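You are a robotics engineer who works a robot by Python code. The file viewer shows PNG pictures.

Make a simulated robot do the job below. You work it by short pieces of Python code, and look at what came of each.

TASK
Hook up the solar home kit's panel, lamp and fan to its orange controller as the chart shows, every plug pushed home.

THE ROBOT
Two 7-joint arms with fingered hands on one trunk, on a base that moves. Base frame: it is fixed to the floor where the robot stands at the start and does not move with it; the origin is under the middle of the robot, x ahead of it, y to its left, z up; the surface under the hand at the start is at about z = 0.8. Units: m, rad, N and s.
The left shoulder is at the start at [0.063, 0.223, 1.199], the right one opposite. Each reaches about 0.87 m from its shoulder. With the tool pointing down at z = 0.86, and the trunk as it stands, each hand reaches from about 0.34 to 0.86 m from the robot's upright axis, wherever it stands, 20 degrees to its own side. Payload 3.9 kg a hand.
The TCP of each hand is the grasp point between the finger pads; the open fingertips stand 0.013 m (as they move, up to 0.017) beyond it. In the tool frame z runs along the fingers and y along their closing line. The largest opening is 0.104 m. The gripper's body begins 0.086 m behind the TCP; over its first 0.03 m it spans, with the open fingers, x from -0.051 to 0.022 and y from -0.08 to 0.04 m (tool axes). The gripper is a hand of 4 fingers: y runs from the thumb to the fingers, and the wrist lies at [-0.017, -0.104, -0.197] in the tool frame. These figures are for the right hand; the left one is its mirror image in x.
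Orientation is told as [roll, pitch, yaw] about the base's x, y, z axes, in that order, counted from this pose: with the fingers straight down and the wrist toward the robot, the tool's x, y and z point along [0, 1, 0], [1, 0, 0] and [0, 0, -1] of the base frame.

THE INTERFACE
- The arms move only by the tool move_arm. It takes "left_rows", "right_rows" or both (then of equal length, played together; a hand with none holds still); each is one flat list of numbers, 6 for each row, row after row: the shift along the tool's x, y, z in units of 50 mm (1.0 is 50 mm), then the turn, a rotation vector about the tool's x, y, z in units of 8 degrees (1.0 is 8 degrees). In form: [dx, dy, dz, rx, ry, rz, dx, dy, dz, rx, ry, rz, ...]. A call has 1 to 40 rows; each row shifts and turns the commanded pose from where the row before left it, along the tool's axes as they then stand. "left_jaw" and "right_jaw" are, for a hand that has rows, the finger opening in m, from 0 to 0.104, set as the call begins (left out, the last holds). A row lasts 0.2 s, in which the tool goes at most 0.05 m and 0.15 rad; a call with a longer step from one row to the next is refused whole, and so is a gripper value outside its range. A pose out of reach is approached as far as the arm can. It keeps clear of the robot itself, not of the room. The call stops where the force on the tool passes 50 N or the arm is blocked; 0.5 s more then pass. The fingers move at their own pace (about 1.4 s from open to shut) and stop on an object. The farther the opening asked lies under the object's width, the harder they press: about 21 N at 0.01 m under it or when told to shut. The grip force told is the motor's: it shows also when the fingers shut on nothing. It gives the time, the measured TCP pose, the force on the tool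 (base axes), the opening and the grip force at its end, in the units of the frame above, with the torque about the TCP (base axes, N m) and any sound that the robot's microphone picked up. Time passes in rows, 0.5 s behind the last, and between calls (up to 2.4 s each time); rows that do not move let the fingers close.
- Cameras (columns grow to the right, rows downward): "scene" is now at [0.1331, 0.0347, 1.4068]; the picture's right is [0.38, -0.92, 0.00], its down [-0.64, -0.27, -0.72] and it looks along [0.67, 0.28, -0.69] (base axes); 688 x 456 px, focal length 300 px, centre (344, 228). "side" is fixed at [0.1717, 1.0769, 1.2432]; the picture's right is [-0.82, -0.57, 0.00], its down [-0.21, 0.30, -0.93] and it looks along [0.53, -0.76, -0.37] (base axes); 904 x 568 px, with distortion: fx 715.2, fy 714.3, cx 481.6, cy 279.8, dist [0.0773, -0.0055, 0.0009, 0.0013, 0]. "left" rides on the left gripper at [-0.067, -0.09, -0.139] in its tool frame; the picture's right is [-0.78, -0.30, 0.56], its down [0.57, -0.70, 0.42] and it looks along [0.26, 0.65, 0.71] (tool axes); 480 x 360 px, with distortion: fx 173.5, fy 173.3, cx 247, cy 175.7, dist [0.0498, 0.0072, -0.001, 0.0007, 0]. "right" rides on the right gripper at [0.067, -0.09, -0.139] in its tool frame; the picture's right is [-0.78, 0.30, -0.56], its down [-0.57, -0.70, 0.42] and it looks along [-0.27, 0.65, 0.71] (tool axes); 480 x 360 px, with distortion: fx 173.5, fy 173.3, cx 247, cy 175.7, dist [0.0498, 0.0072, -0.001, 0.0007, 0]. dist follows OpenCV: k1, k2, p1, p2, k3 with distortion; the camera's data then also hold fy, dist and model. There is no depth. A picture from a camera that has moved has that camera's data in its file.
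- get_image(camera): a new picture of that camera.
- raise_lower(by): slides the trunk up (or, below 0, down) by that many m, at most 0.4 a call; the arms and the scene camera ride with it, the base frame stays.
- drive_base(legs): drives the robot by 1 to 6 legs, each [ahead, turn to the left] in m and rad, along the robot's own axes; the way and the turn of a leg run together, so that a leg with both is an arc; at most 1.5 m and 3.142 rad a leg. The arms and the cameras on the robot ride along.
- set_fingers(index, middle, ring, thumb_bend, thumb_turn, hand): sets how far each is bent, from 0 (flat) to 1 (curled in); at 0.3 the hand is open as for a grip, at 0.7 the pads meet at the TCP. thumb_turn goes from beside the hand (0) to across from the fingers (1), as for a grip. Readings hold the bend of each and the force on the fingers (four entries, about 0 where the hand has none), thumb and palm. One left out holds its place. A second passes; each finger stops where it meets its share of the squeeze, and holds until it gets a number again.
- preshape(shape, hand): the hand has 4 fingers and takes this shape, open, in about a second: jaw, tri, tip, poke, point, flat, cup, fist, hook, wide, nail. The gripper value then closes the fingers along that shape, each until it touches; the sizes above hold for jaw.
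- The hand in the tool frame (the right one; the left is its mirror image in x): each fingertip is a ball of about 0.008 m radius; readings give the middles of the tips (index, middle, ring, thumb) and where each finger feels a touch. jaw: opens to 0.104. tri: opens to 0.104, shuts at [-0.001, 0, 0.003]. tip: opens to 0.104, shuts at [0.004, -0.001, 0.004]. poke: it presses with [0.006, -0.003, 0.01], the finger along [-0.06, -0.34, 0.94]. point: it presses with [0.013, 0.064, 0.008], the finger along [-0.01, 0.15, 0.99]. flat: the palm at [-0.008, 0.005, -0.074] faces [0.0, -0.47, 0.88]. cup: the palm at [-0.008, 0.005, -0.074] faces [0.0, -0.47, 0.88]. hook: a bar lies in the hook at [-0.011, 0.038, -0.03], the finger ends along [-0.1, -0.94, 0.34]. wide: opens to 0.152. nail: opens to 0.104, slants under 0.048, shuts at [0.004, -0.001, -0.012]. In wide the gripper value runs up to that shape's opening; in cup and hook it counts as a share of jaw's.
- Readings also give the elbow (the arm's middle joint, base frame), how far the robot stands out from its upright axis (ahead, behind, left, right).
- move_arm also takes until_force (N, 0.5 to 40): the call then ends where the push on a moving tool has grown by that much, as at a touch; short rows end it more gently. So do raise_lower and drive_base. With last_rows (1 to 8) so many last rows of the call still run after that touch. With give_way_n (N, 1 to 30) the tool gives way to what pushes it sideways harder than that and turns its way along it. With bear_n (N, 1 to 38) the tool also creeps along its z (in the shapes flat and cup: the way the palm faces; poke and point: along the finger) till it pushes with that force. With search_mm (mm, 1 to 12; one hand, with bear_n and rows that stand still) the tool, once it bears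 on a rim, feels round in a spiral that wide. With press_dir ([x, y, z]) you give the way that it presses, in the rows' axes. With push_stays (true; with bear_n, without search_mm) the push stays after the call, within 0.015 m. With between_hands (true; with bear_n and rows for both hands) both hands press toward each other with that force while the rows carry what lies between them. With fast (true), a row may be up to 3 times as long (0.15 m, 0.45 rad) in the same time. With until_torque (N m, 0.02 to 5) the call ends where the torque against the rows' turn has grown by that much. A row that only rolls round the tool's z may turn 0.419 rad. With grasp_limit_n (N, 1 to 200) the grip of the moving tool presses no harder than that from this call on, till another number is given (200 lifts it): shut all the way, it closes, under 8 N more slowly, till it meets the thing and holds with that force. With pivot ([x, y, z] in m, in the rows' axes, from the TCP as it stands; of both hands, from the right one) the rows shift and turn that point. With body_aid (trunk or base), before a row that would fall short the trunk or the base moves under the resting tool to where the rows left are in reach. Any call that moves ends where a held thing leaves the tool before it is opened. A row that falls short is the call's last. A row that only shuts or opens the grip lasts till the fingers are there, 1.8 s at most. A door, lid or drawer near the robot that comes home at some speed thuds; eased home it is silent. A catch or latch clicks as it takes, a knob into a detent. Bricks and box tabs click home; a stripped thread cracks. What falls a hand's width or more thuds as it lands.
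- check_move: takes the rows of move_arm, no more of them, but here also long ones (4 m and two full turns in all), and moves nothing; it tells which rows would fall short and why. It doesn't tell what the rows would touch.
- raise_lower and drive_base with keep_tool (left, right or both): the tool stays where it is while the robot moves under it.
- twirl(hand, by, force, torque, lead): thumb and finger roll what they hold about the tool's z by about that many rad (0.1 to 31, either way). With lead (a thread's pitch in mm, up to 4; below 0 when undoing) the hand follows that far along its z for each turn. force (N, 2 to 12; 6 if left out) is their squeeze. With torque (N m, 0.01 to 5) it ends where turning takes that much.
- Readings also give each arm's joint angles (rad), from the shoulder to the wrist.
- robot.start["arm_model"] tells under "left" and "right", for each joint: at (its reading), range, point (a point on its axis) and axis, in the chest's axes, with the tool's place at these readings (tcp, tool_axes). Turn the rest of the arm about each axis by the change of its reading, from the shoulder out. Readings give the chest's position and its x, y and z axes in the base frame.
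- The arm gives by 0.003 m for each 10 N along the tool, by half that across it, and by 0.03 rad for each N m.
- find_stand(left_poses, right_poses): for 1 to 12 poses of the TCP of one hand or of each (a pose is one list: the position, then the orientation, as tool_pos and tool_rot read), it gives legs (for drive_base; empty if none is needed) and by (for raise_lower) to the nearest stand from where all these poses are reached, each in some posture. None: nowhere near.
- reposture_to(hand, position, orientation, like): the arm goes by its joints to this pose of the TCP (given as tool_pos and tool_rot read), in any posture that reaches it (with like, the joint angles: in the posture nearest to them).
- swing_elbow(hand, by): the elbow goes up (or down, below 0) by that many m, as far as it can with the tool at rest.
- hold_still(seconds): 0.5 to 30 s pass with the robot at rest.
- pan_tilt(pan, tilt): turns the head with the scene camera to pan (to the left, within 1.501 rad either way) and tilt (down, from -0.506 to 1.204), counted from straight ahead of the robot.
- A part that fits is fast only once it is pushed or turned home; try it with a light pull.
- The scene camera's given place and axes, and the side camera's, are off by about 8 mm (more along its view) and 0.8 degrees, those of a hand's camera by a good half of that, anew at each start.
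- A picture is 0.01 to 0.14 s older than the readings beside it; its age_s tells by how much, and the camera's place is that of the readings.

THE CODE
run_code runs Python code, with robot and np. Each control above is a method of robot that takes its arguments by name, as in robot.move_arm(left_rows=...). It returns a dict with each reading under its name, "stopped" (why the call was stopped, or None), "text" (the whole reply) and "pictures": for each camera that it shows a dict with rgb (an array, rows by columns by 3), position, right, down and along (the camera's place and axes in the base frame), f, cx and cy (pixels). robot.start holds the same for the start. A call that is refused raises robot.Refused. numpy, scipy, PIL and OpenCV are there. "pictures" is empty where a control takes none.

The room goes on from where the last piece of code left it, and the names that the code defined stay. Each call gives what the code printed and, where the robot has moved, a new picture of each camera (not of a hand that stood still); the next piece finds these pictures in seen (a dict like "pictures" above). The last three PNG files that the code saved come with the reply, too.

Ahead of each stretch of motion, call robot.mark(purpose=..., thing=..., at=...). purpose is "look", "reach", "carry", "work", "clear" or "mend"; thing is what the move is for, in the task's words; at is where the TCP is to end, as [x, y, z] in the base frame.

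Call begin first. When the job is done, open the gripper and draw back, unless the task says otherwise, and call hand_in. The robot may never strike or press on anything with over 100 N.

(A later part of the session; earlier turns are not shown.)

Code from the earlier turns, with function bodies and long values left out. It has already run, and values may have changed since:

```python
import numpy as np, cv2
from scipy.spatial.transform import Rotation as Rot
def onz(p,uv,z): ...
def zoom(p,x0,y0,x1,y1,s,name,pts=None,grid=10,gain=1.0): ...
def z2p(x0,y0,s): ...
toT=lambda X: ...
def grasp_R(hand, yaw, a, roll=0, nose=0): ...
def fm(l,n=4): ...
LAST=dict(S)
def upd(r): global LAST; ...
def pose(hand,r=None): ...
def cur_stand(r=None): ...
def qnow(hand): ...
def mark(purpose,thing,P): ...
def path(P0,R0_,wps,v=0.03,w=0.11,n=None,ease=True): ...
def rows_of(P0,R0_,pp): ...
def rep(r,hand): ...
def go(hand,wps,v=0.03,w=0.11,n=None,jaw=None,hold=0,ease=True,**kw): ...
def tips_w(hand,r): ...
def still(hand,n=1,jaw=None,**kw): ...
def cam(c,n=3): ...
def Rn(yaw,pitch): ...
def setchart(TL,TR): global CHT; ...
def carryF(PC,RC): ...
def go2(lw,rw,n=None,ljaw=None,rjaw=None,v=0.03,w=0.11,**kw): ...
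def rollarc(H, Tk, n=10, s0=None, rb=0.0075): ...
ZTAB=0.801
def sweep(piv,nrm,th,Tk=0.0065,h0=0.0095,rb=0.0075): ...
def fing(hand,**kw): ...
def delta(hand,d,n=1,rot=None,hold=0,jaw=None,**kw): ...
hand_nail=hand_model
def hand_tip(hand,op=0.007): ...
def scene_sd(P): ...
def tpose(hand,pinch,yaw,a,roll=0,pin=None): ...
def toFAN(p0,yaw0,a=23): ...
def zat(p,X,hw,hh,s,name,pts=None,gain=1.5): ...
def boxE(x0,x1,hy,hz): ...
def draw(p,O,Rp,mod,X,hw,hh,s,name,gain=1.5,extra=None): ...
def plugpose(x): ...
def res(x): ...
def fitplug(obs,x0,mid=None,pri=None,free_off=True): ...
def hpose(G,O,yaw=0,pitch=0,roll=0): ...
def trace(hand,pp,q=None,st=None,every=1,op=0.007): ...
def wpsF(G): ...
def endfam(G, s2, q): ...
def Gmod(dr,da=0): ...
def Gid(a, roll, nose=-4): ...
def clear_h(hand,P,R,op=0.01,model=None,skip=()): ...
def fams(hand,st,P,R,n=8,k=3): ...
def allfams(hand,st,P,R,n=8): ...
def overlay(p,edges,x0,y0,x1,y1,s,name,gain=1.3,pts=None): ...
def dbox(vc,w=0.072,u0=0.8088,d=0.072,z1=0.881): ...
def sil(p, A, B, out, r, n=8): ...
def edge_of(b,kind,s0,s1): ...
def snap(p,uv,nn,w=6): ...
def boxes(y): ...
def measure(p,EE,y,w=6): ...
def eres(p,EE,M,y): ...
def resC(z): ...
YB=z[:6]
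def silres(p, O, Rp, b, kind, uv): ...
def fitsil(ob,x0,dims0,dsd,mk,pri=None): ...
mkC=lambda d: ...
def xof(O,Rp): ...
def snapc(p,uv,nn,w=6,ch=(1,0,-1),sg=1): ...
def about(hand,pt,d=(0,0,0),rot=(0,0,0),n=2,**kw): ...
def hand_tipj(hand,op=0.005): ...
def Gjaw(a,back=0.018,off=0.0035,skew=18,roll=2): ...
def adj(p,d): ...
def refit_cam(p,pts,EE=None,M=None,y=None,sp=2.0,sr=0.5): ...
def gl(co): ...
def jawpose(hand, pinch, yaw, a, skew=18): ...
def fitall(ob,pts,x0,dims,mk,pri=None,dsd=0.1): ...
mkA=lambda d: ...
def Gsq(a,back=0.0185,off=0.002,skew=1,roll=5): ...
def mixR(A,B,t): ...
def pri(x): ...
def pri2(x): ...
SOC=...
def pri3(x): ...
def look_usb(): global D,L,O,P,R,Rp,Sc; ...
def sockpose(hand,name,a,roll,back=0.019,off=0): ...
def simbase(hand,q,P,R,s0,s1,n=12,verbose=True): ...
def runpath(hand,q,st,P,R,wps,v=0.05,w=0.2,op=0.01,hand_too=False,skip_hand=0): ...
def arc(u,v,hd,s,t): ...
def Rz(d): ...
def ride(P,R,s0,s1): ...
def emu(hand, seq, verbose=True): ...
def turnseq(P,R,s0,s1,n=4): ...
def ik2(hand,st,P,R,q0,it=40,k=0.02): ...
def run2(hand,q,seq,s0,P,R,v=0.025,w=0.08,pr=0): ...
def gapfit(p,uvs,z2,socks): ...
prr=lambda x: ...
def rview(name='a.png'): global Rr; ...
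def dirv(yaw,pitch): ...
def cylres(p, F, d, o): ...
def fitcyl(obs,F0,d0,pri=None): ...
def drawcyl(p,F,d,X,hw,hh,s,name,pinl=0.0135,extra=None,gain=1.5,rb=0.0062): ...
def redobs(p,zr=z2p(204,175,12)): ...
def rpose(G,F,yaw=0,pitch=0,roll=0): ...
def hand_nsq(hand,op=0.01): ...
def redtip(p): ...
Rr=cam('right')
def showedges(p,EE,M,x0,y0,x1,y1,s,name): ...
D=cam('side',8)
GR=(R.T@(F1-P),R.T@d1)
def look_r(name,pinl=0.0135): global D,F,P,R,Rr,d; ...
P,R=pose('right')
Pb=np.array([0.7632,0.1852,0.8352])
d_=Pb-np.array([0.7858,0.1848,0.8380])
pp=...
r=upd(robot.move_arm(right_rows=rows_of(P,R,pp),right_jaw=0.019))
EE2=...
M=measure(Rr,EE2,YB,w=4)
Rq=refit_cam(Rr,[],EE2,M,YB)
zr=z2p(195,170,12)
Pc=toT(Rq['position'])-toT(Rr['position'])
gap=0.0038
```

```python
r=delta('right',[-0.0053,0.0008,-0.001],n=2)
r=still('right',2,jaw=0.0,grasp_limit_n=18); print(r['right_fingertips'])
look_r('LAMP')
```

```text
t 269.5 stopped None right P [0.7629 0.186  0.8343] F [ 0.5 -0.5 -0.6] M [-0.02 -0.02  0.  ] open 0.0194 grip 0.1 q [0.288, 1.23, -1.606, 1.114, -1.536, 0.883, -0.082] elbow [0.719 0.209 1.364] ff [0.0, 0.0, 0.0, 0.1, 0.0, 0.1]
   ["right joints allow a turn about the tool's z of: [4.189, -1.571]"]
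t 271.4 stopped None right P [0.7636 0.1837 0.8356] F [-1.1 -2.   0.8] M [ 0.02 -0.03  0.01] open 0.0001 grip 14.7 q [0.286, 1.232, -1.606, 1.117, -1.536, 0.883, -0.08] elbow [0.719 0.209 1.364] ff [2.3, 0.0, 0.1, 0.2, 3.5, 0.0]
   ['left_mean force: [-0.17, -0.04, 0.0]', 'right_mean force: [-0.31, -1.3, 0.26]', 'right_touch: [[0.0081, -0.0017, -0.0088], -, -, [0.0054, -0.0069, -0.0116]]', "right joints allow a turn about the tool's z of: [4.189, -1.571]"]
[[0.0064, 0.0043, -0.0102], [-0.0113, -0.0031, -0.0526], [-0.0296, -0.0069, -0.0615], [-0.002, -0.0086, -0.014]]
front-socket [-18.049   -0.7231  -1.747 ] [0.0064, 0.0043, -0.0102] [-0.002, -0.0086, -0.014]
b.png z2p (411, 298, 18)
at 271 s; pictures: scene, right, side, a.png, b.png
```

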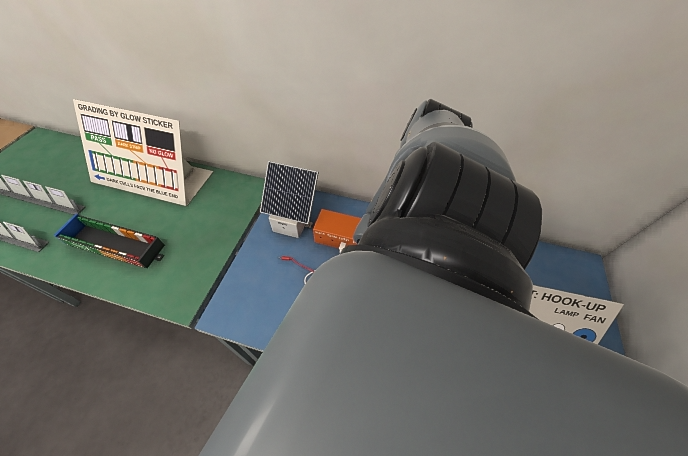

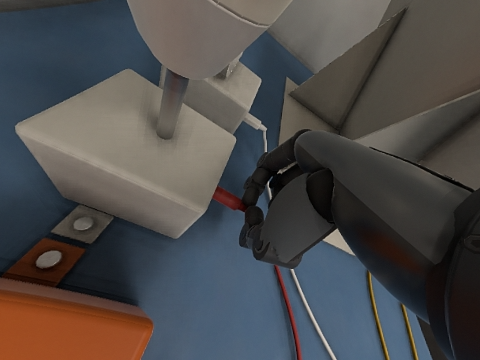

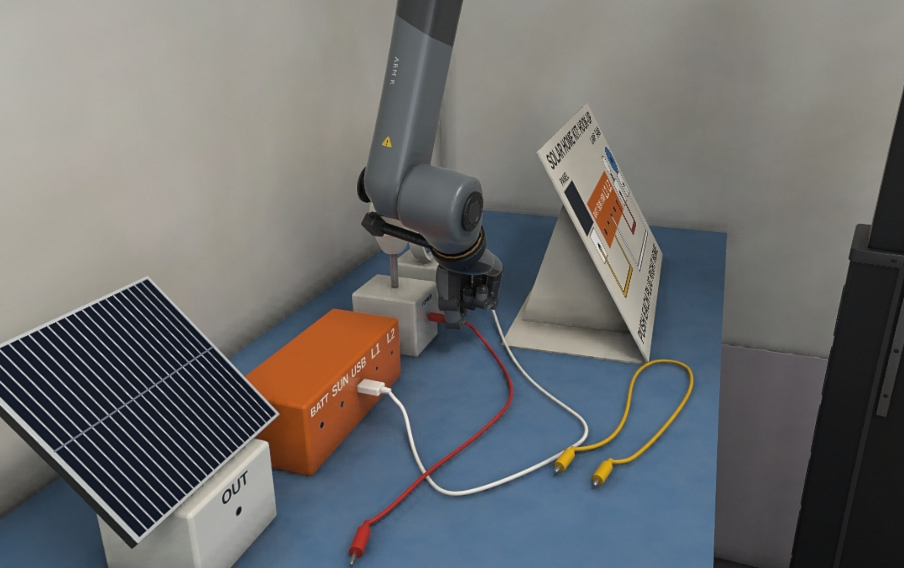

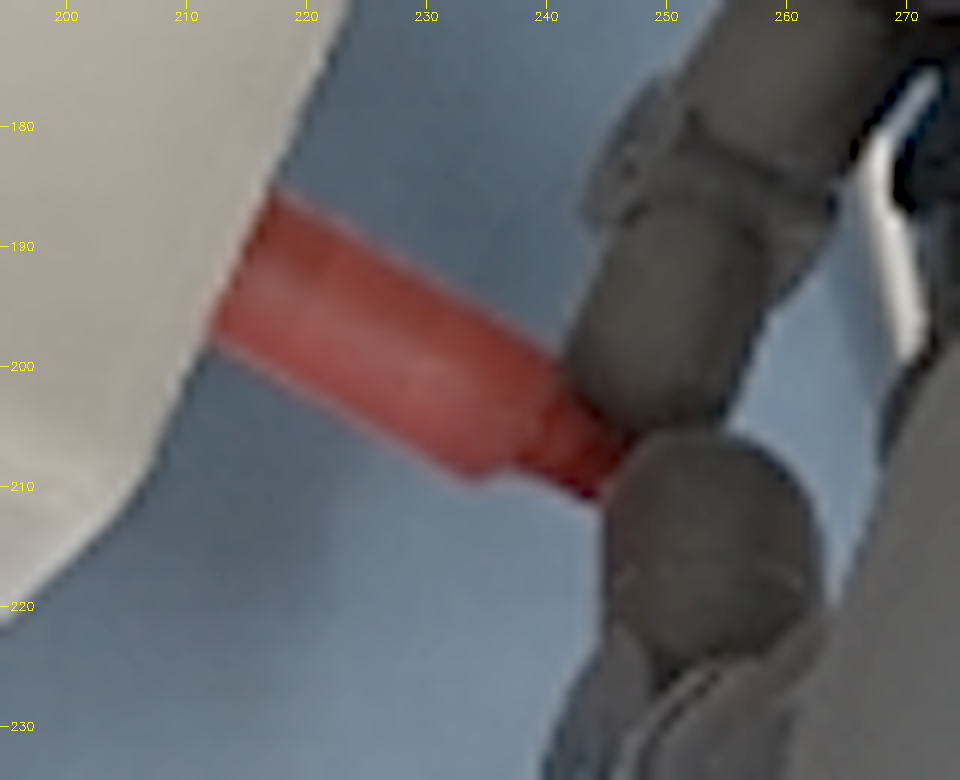

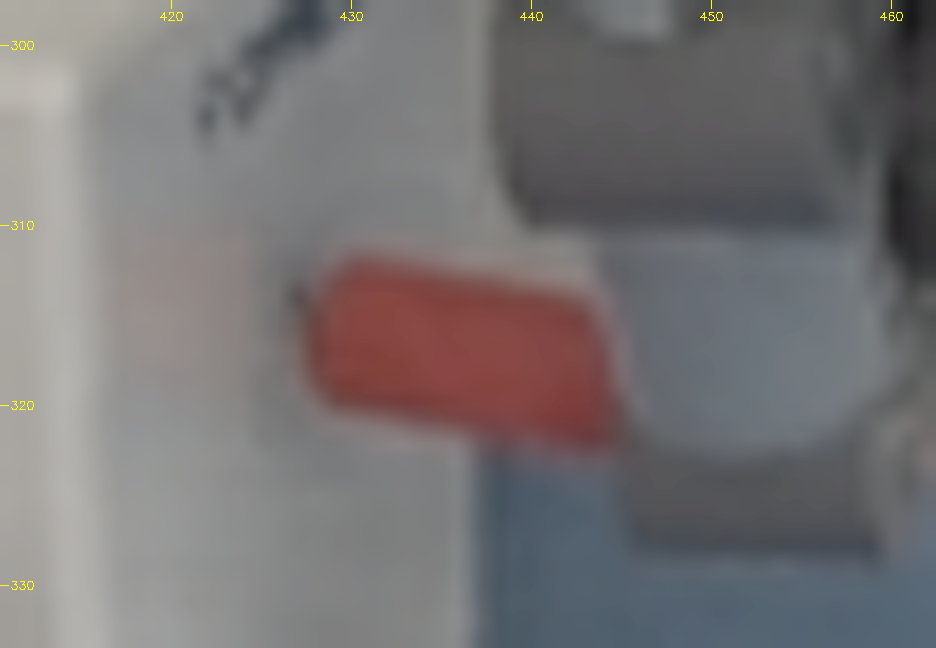

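```python
r=fing('right',thumb_turn=0.94); rep(r,'right'); look_r('LAMP')
```

```text
tips [0.0064, 0.0043, -0.0102] [-0.0001, -0.0097, -0.0133] bend [0.76, 0.99, 1.0, 0.53, 1.0] open 0.0001 ff [3.1, 0.0, 0.0, 0.0, 5.3, 0.1] touch [[0.0086, -0.002, -0.0092], None, None, [0.0046, -0.0058, -0.0094]] grip 4.8 None
t 272.4 stopped None right P [0.7632 0.1836 0.8355] F [-2.2 -1.7  1.3] M [-0.01 -0.04 -0.02] open 0.0001 grip 4.8 q [0.286, 1.23, -1.607, 1.115, -1.536, 0.883, -0.079] elbow [0.719 0.209 1.364] ff [3.1, 0.0, 0.0, 0.0, 5.3, 0.1]
   ['left_mean force: [0.03, 0.04, 0.11]', 'right_mean force: [-1.06, -2.91, 1.15]', 'right_touch: [[0.0086, -0.002, -0.0092], -, -, [0.0046, -0.0058, -0.0094]]']
front-socket [-18.4108  -0.8268  -1.7932] [0.0064, 0.0043, -0.0102] [-0.0001, -0.0097, -0.0133]
b.png z2p (411, 298, 18)
at 272 s; pictures: scene, side, a.png, b.png
```

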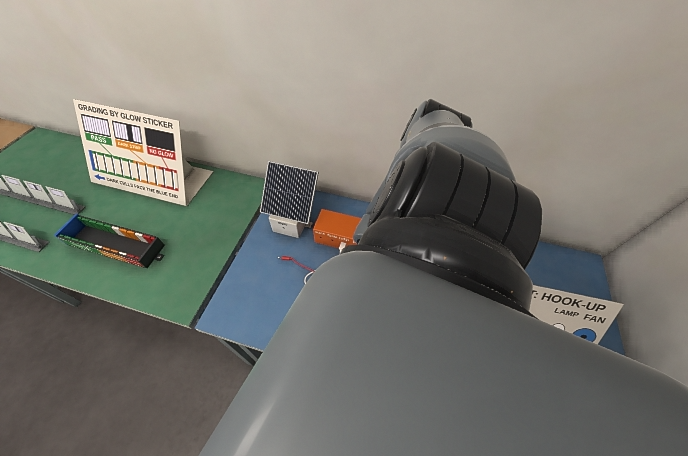

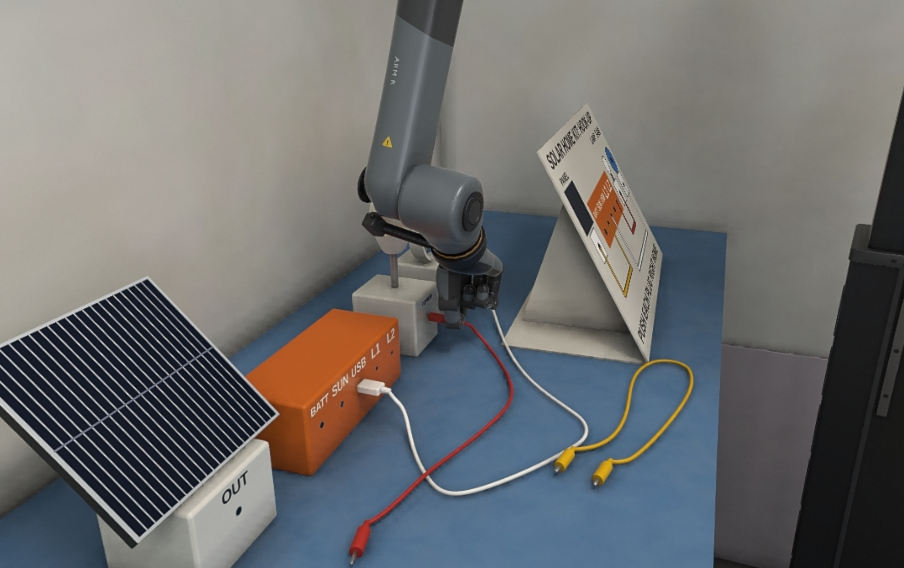

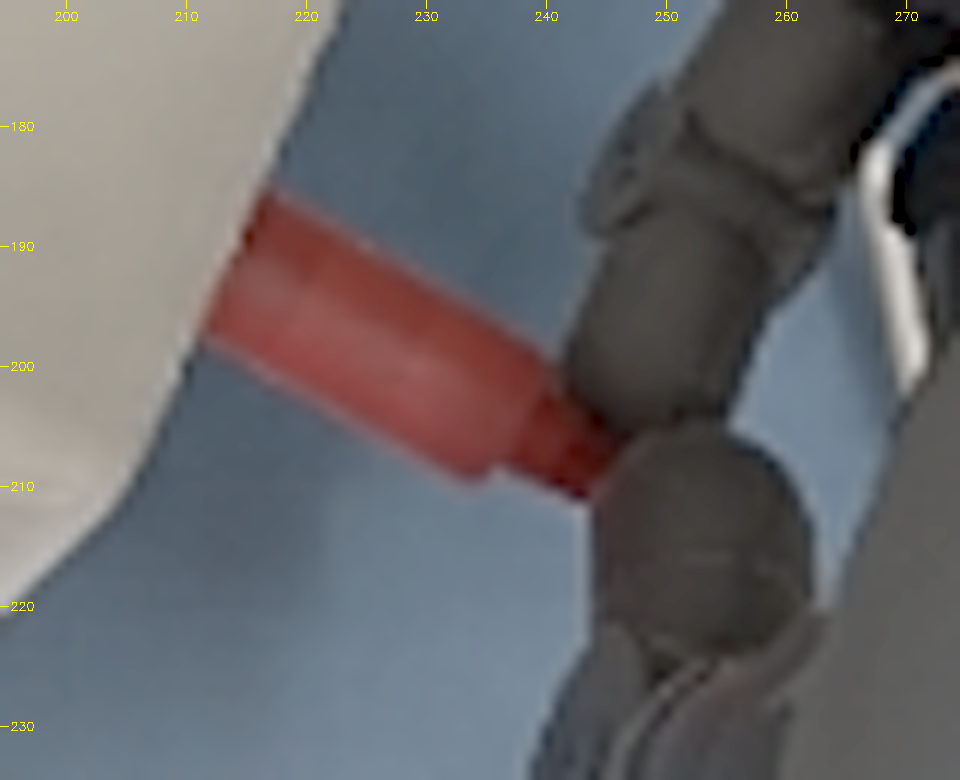

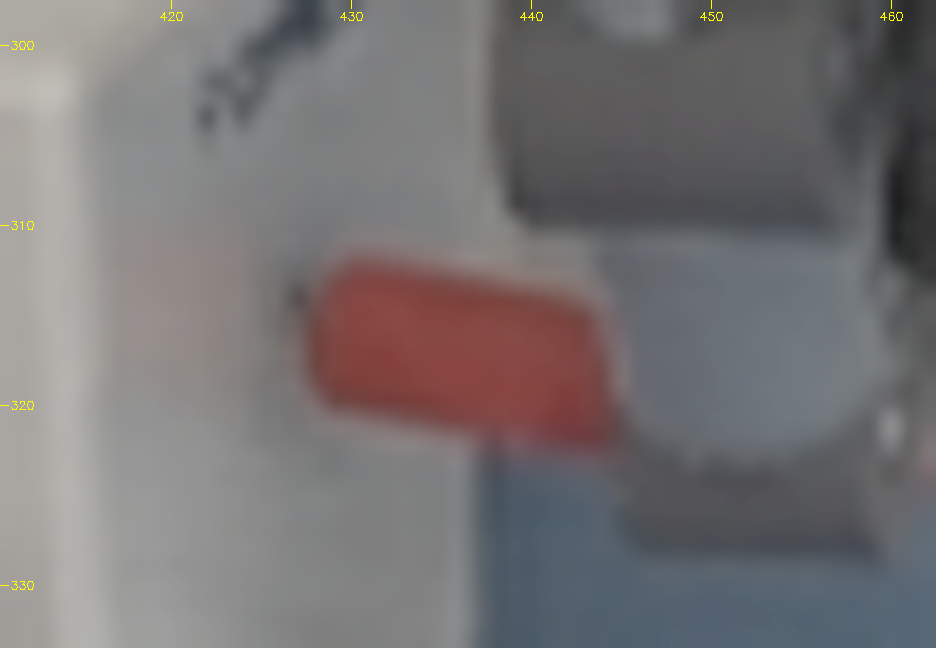

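```python
P,R=pose('right')
pp=[(P+[0,-0.0006*min(i,2),0.0003*min(i,2)],R) for i in range(1,9)]
r=upd(robot.move_arm(right_rows=rows_of(P,R,pp),bear_n=14,press_dir=[float(x) for x in R.T@[1,0,0]])); rep(r,'right')
look_r('LAMP')
```

```text
t 274.2 stopped None right P [0.7639 0.1841 0.8366] F [-14.1  -1.5   0.2] M [ 0.03 -0.17  0.06] open 0.0001 grip 9.3 q [0.281, 1.229, -1.602, 1.103, -1.524, 0.883, -0.101] elbow [0.722 0.208 1.363] ff [3.5, 0.0, 0.0, 0.1, 14.7, 0.0]
   ['left_mean force: [-0.18, -0.12, -0.18]', 'right_mean force: [-12.03, -4.88, 1.46]', 'right_touch: [[0.0084, -0.0024, -0.0092], -, -, [0.0041, -0.0055, -0.009]]', "right joints allow a turn about the tool's z of: [4.189, -1.396]"]
front-socket [-17.7317  -0.3174  -0.8009] [0.0069, 0.0033, -0.011] [-0.0001, -0.0097, -0.0133]
b.png z2p (411, 298, 18)
at 274 s; pictures: scene, side, a.png, b.png
```

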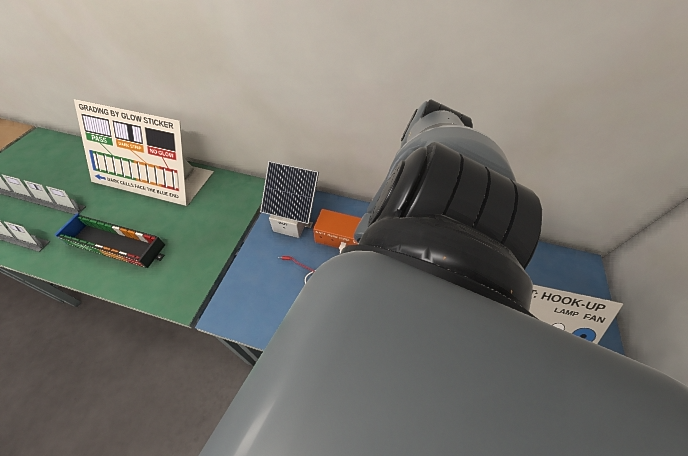

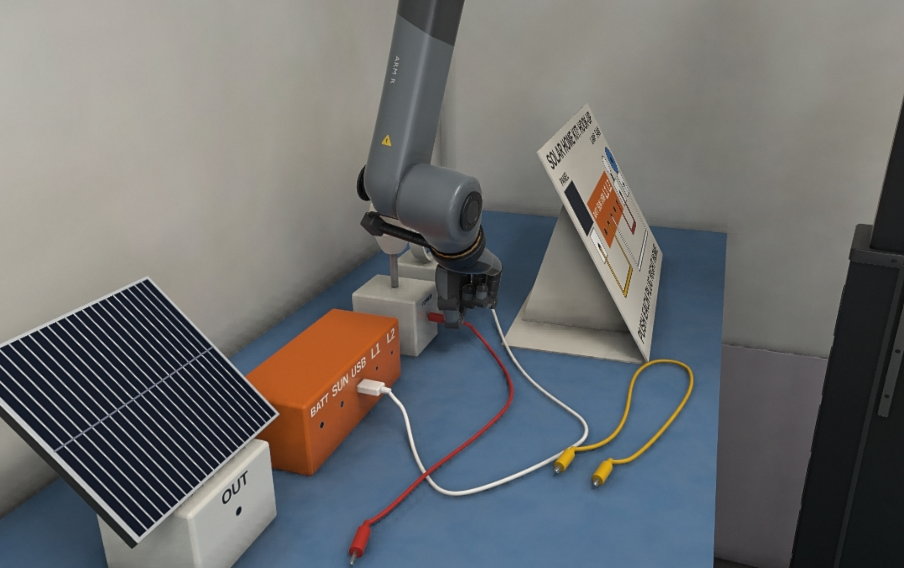

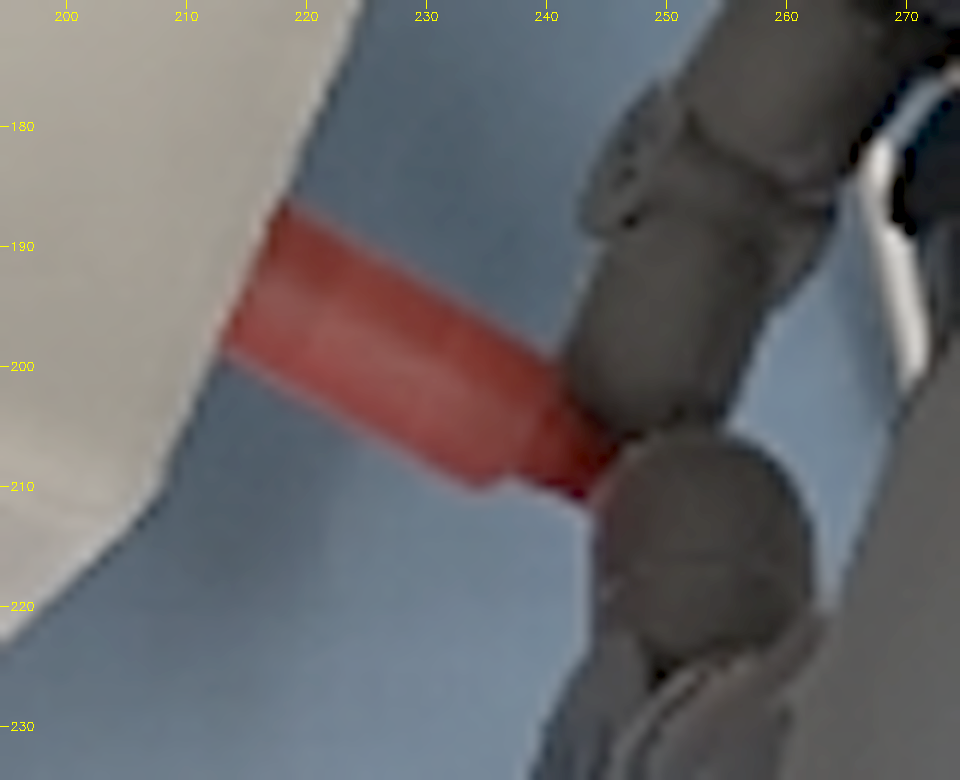

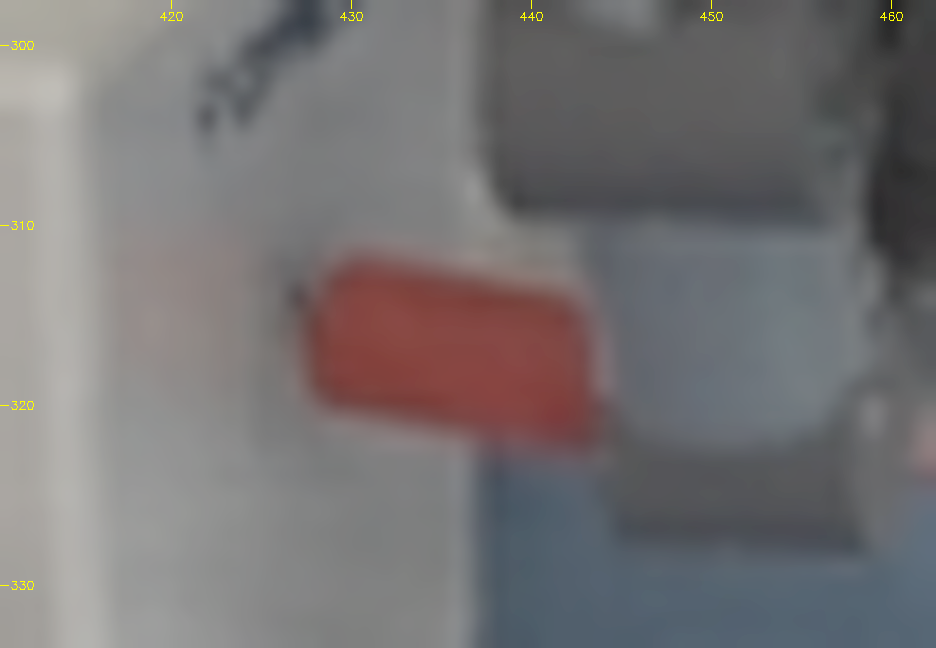

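```python
M=measure(Rr,EE2,YB,w=4); Rq=refit_cam(Rr,[],EE2,M,YB); zr=z2p(195,170,12); zd=z2p(411,298,18)
obs=[(Rq,('sil',zr(*u),0.0060),1) for u in[(300,207),(420,280),(530,345),(240,362),(350,425),(450,483)]]
obs+=[(D,('sil',zd(*u),0.0060),1) for u in[(380,253),(550,283),(350,412),(560,455)]]+[(D,('rim',zd(303,340),0,0.0058),1)]
F0=SOC['LAMP']-[0.0035,0,0]
F1,d1=fitcyl(obs,F0,np.array([1.,0,0]),lambda F,d:np.cross(SOC['LAMP']+[0.003,0,0]-F,d)*1000/0.5*0.3)
print('front',(F1-SOC['LAMP'])*1000,'tail',(F1-0.036*d1-SOC['LAMP'])*1000)
```

```text
cam adj [ 1.59  0.42 -0.61  0.03  0.11  0.22] rms 0.24
fit [805.7 187.  845.7  -3.3   0.9] sd [0.5 0.3 0.3 1.2 1.5] 
res [-0.2 -0.2 -0.1 -0.1 -0.1 -0.1 -0.   0.1 -0.1  0.  -0.  -0.  -0.   0.1]
front [-3.1034  0.4944 -0.0783] tail [-39.0399   2.5592  -0.6359]
at 274 s; pictures: none, as the robot has not moved
```

```python
P,R=pose('right')
pp=[(P+np.array([0,-0.0025,0.0008])*min(i,3)/3,R) for i in range(1,9)]
r=upd(robot.move_arm(right_rows=rows_of(P,R,pp),bear_n=16,press_dir=[float(x) for x in R.T@[1,0,0]])); rep(r,'right')
look_r('LAMP')
```

```text
t 276.0 stopped None right P [0.7681 0.1829 0.8374] F [-16.3  -0.1   0.9] M [ 0.03 -0.15  0.05] open 0.0001 grip 10.1 q [0.276, 1.23, -1.599, 1.093, -1.517, 0.88, -0.119] elbow [0.72  0.208 1.363] ff [2.5, 0.0, 0.1, 0.0, 17.6, 0.0]
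   ['left_mean force: [0.01, -0.19, -0.23]', 'right_mean force: [-13.28, -4.05, 0.99]', 'right_touch: [[0.0084, -0.002, -0.0086], -, -, [0.0043, -0.0056, -0.0087]]', "right joints allow a turn about the tool's z of: [4.189, -1.396]", 'heard: snap']
front-socket [-13.4895  -1.4897  -0.0009] [0.0069, 0.0033, -0.011] [-0.0001, -0.0097, -0.0133]
b.png z2p (411, 298, 18)
at 276 s; pictures: scene, right, side, a.png, b.png
```

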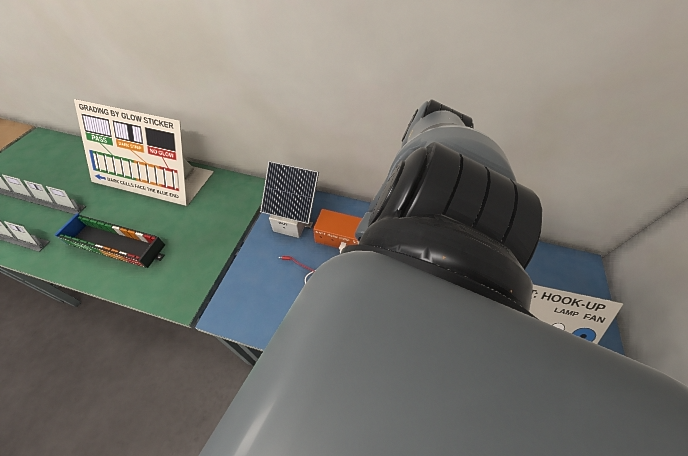

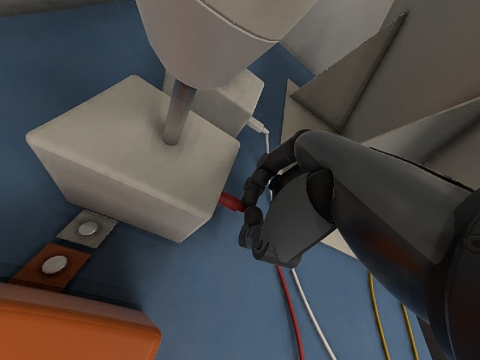

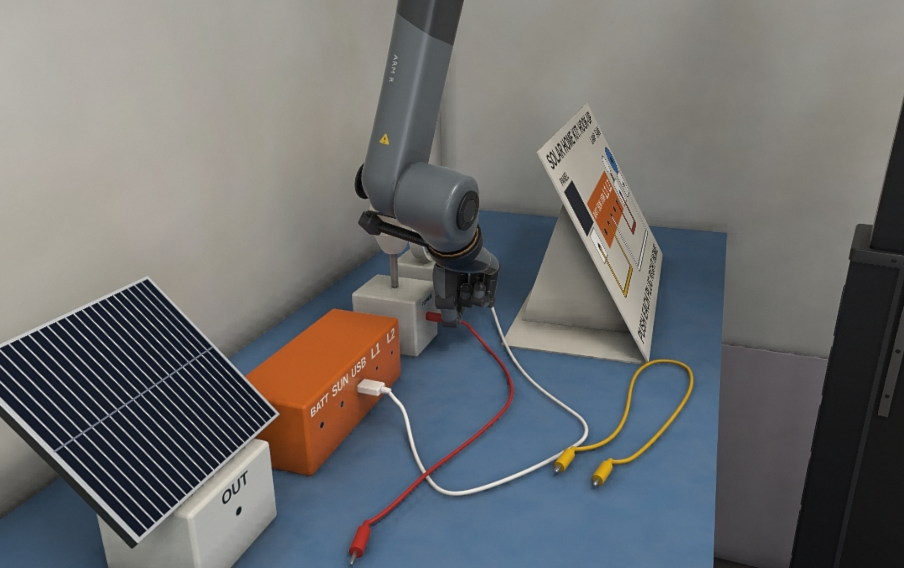

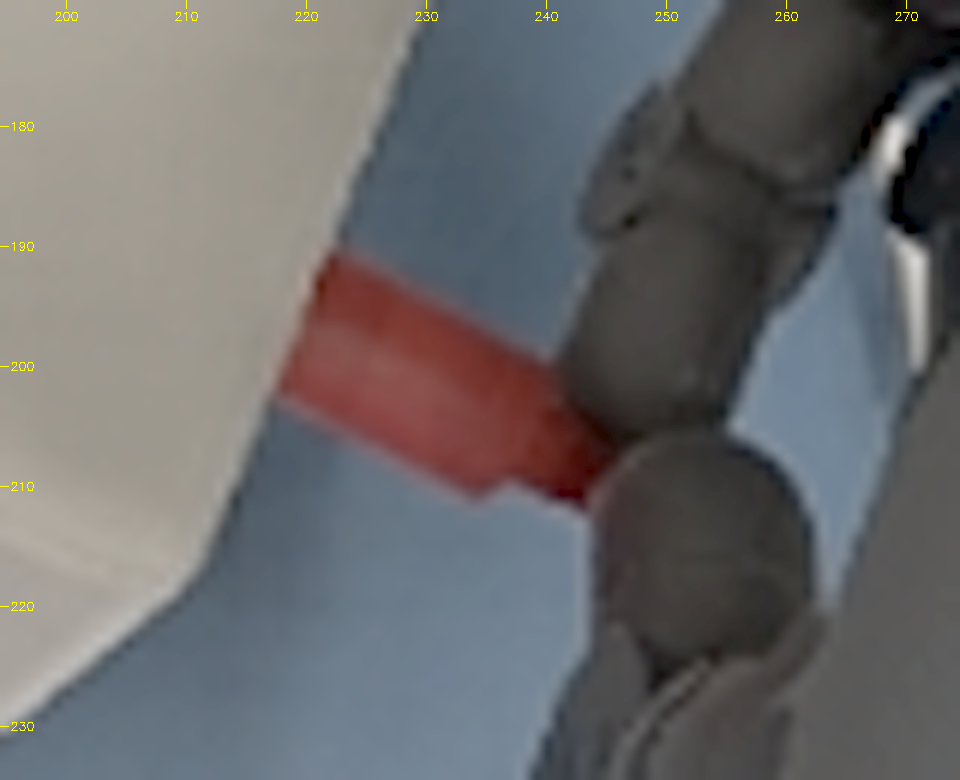

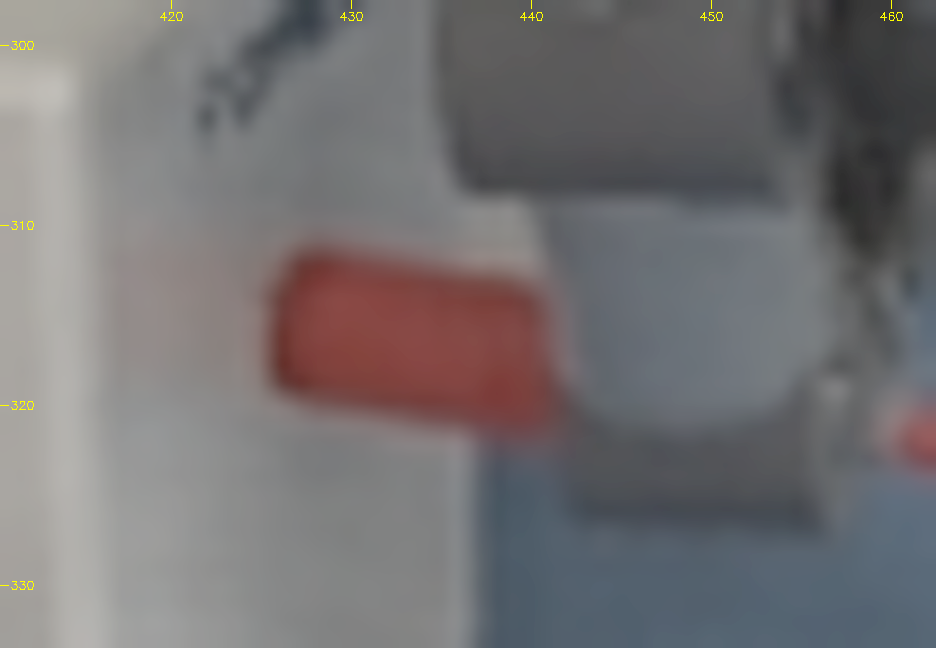

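```python
Sc=cam('scene'); D=cam('side')
zoom(D,335,510,385,568,14,'a.png',gain=1.3); zoom(Sc,272,248,312,272,22,'b.png',gain=1.3);
```

```text
at 276 s; pictures: a.png, b.png
```

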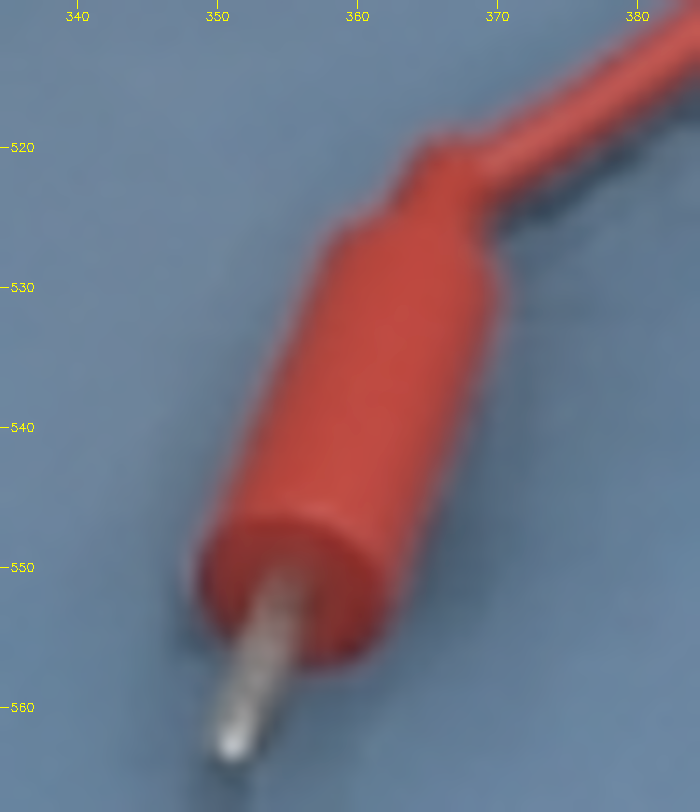

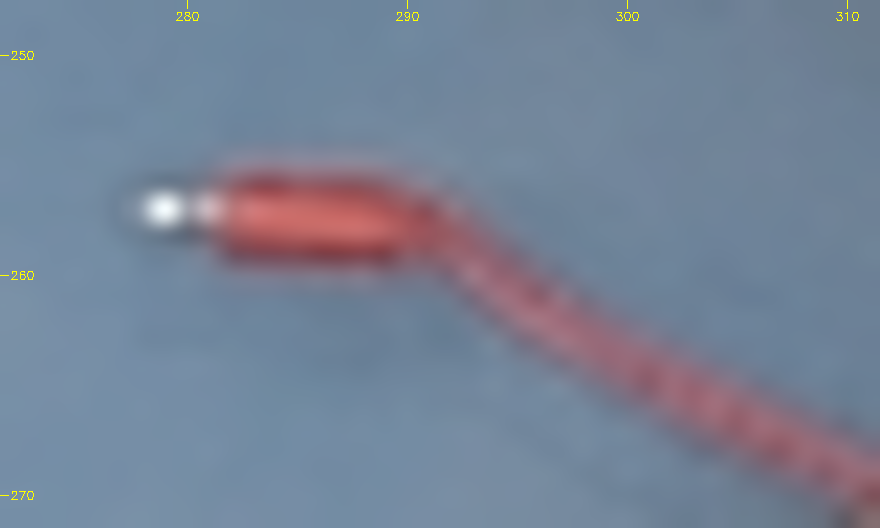

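```python
zd=z2p(335,510,14); zs=z2p(272,248,22); ZP=ZTAB+0.0061
f_=toT(onz(D,zd(293,591),ZP)); t_=toT(onz(D,zd(232,752),ZP)); b_=toT(onz(D,zd(412,287),ZP)); print(f_,t_,b_,'scene',toT(onz(Sc,zs(220,212),ZP)),toT(onz(Sc,zs(395,224),ZP)))
d2=(t_-b_)/np.linalg.norm(t_-b_); y2=np.degrees(np.arctan2(d2[1],d2[0])); pin2=f_-0.019*d2; print(y2,pin2)
def pickpose(pin,yaw,a=7,skew=9):
    R=grasp_R('right',yaw,a,0)@Rot.from_rotvec([0,0,np.radians(skew)]).as_matrix()
    P=np.array(pin)-R@np.array([0.0045,-0.002,-0.011]); return P,R
Pk,Rk=pickpose(pin2,y2); print(Pk,fm(clear_h('right',Pk,Rk,0.021,hand_nail),5))
P,R=pose('right'); c=cur_stand(); s4=(c[0][0],c[0][1],np.degrees(np.arctan2(c[1][1,0],c[1][0,0])),c[0][2])
W=[(P+[-0.008,0,0.04],R),(np.array([0.72,0.33,0.93]),mixR(R,Rk,0.4)),(Pk+[0,-0.03,0.08],mixR(R,Rk,0.95)),(Pk+[0,0,0.035],Rk)]
hand_model=hand_nail
o=run2('right',qnow('right'),[(s4,*w) for w in W+[(Pk-[0,0,0.004],Rk)]],s4,P,R,pr=1)
W2=[(Pk+[0,0,0.05],Rk),(np.array([0.70,0.42,0.90]),grasp_R('right',50,5,0)),rpose(GR,SOC['L2']-[0.04,-0.01,-0.02]),rpose(GR,SOC['L2']+[0.005,0,0])]
run2('right',o[0],[(s4,*w) for w in W2],s4,Pk,Rk,pr=1)
pp=path(P,R,W+[(Pk-[0,0,0.004],Rk)]+W2,0.05,0.2); print(len(pp),robot.check_move(right_rows=rows_of(P,R,pp))['text'].split('\n')[0])
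```

```text
[0.7202 0.5624 0.8071] [0.7175 0.5749 0.8071] [0.7252 0.5373 0.8071] scene [0.7208 0.5634 0.8071] [0.7262 0.5377 0.8071]
101.50638912966856 [0.7239 0.5438 0.8071]
[0.7259 0.5407 0.7956] index/table -1 thumb/table -0 curl/table 18 index/panel 24 curl/ctl 40
0 [ 0.31  1.38 -1.61  1.3  -1.56  0.9  -0.03] (0.0744, 'hous/lamp') [0.73 0.2  1.4 ] min so far (0.0596, 'hous/lamp', 0) 0.95 0.11
1 [ 0.64  1.36 -1.65  1.64 -2.07  1.18 -0.02] (0.1911, 'upper/chart') [0.73 0.26 1.43] min so far (0.0596, 'hous/lamp', 0) 0.79 0.11
2 [ 0.79  1.04 -1.72  1.3  -2.5   0.96 -0.56] (0.2204, 'elbow/chart') [0.69 0.33 1.38] min so far (0.0596, 'hous/lamp', 0) 0.37 0.11
3 [ 0.75  0.85 -1.71  1.01 -2.5   0.83 -0.66] (0.1802, 'hous/table') [0.66 0.35 1.34] min so far (0.0596, 'hous/lamp', 0) 0.36 0.11
4 [ 0.68  0.69 -1.69  0.74 -2.49  0.73 -0.71] (0.141, 'hous/table') [0.63 0.35 1.3 ] min so far (0.0596, 'hous/lamp', 0) 0.36 0.14
0 [ 0.78  0.9  -1.72  1.09 -2.5   0.85 -0.65] (0.1952, 'hous/table') [0.67 0.35 1.35] min so far (0.1618, 'hous/table', 0) 0.36 0.15
1 [ 0.72  1.12 -1.63  1.44 -2.19  1.25 -0.19] (0.2056, 'elbow/chart') [0.71 0.31 1.38] min so far (0.1618, 'hous/table', 0) 0.36 0.15
2 [ 0.41  1.14 -1.45  1.08 -1.64  1.15  0.02] (0.1278, 'hous/panel') [0.71 0.25 1.35] min so far (0.1278, 'hous/panel', 2) 0.36 0.15
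3 [ 0.38  1.06 -1.43  0.83 -1.59  1.12 -0.17] (0.1116, 'hous/panel') [0.7  0.25 1.33] min so far (0.1116, 'hous/panel', 3) 0.36 0.15
24 every row is in reach
at 276 s; pictures: scene, side
```

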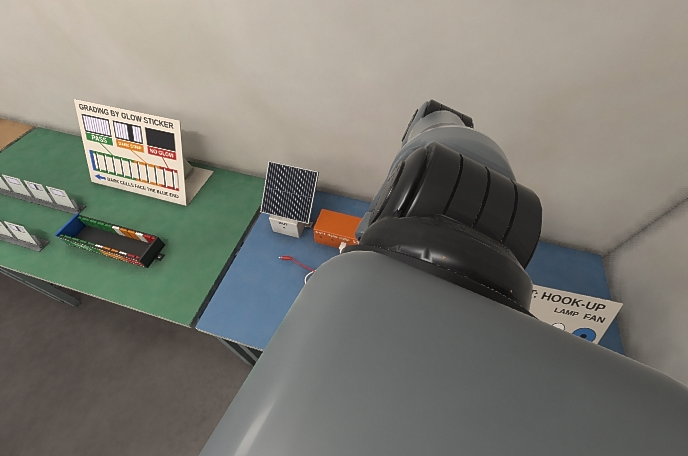

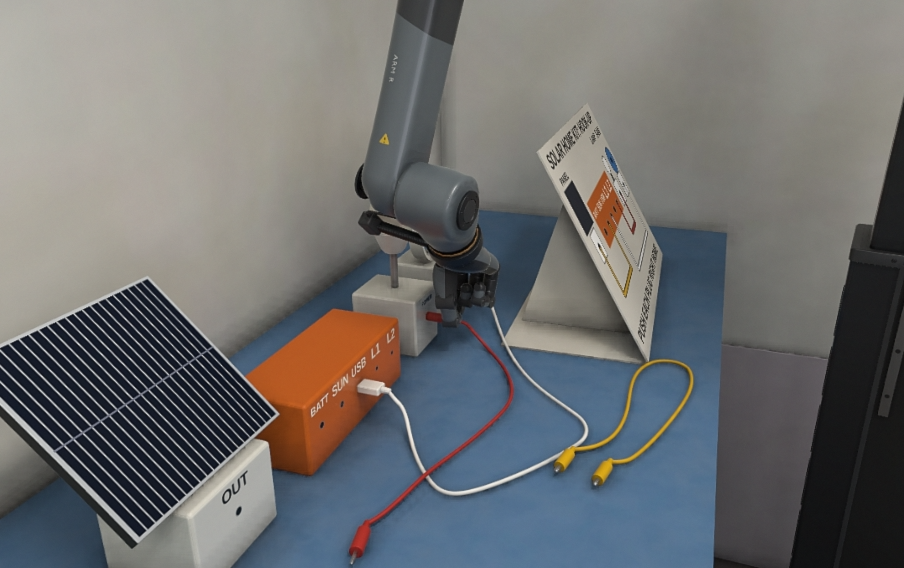

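```python
P,R=pose('right')
mark('clear','red lead\'s plug, lamp socket',P+[-0.01,0,0.03])
pp=[(P+[-0.004,0,0],R),(P+[-0.008,0,0],R),(P+[-0.010,0,0.002],R),(P+[-0.012,0,0.012],R),(P+[-0.014,0,0.028],R)]
r=upd(robot.move_arm(right_rows=rows_of(P,R,pp),right_jaw=0.021)); rep(r,'right')
P,R=pose('right'); mark('reach','red lead\'s other plug',Pk)
W=[(P+[-0.01,0.015,0.03],R)]+W[1:3]+[(Pk+[0,0,0.03],Rk)]
print(min(clear_h('right',*w,0.021,hand_nail)[0] for w in path(P,R,W[:3],0.02,0.1)))
r=go('right',W,v=0.03,w=0.125)
Rr=cam('right'); D=cam('side'); zr=zat(Rr,pin2,45,35,11,'a.png',pts=[pin2,f_,t_,b_])
drawcyl(D,SOC['LAMP'],np.array([1.,0,0]),SOC['LAMP']-[0.015,0,0],20,13,22,'b.png');
```

```text
t 277.5 stopped None right P [0.7628 0.1818 0.8651] F [-0.4  0.4  0. ] M [-0.    0.03 -0.03] open 0.0241 grip 0.0 q [0.302, 1.339, -1.607, 1.255, -1.562, 0.894, -0.038] elbow [0.734 0.202 1.389] ff [0.0, 0.0, 0.1, 0.1, 0.0, 0.0]
   ["right joints allow a turn about the tool's z of: [4.014, -1.396]"]
(0.034231949728318146, 'index', 'lamp')
t 281.7 stopped None right P [0.7261 0.5411 0.8245] F [-0.8  0.  -0.2] M [0.05 0.04 0.01] open 0.0241 grip 0.1 q [0.738, 0.834, -1.698, 0.981, -2.499, 0.824, -0.67] elbow [0.66  0.349 1.329] ff [0.0, 0.0, 0.0, 0.1, 0.0, 0.0]
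   ["right joints allow a turn about the tool's z of: [1.047, -0.349]"]
a.png z2p (190, 181, 11)
b.png z2p (417, 303, 22)
at 282 s; pictures: scene, right, side, a.png, b.png
```

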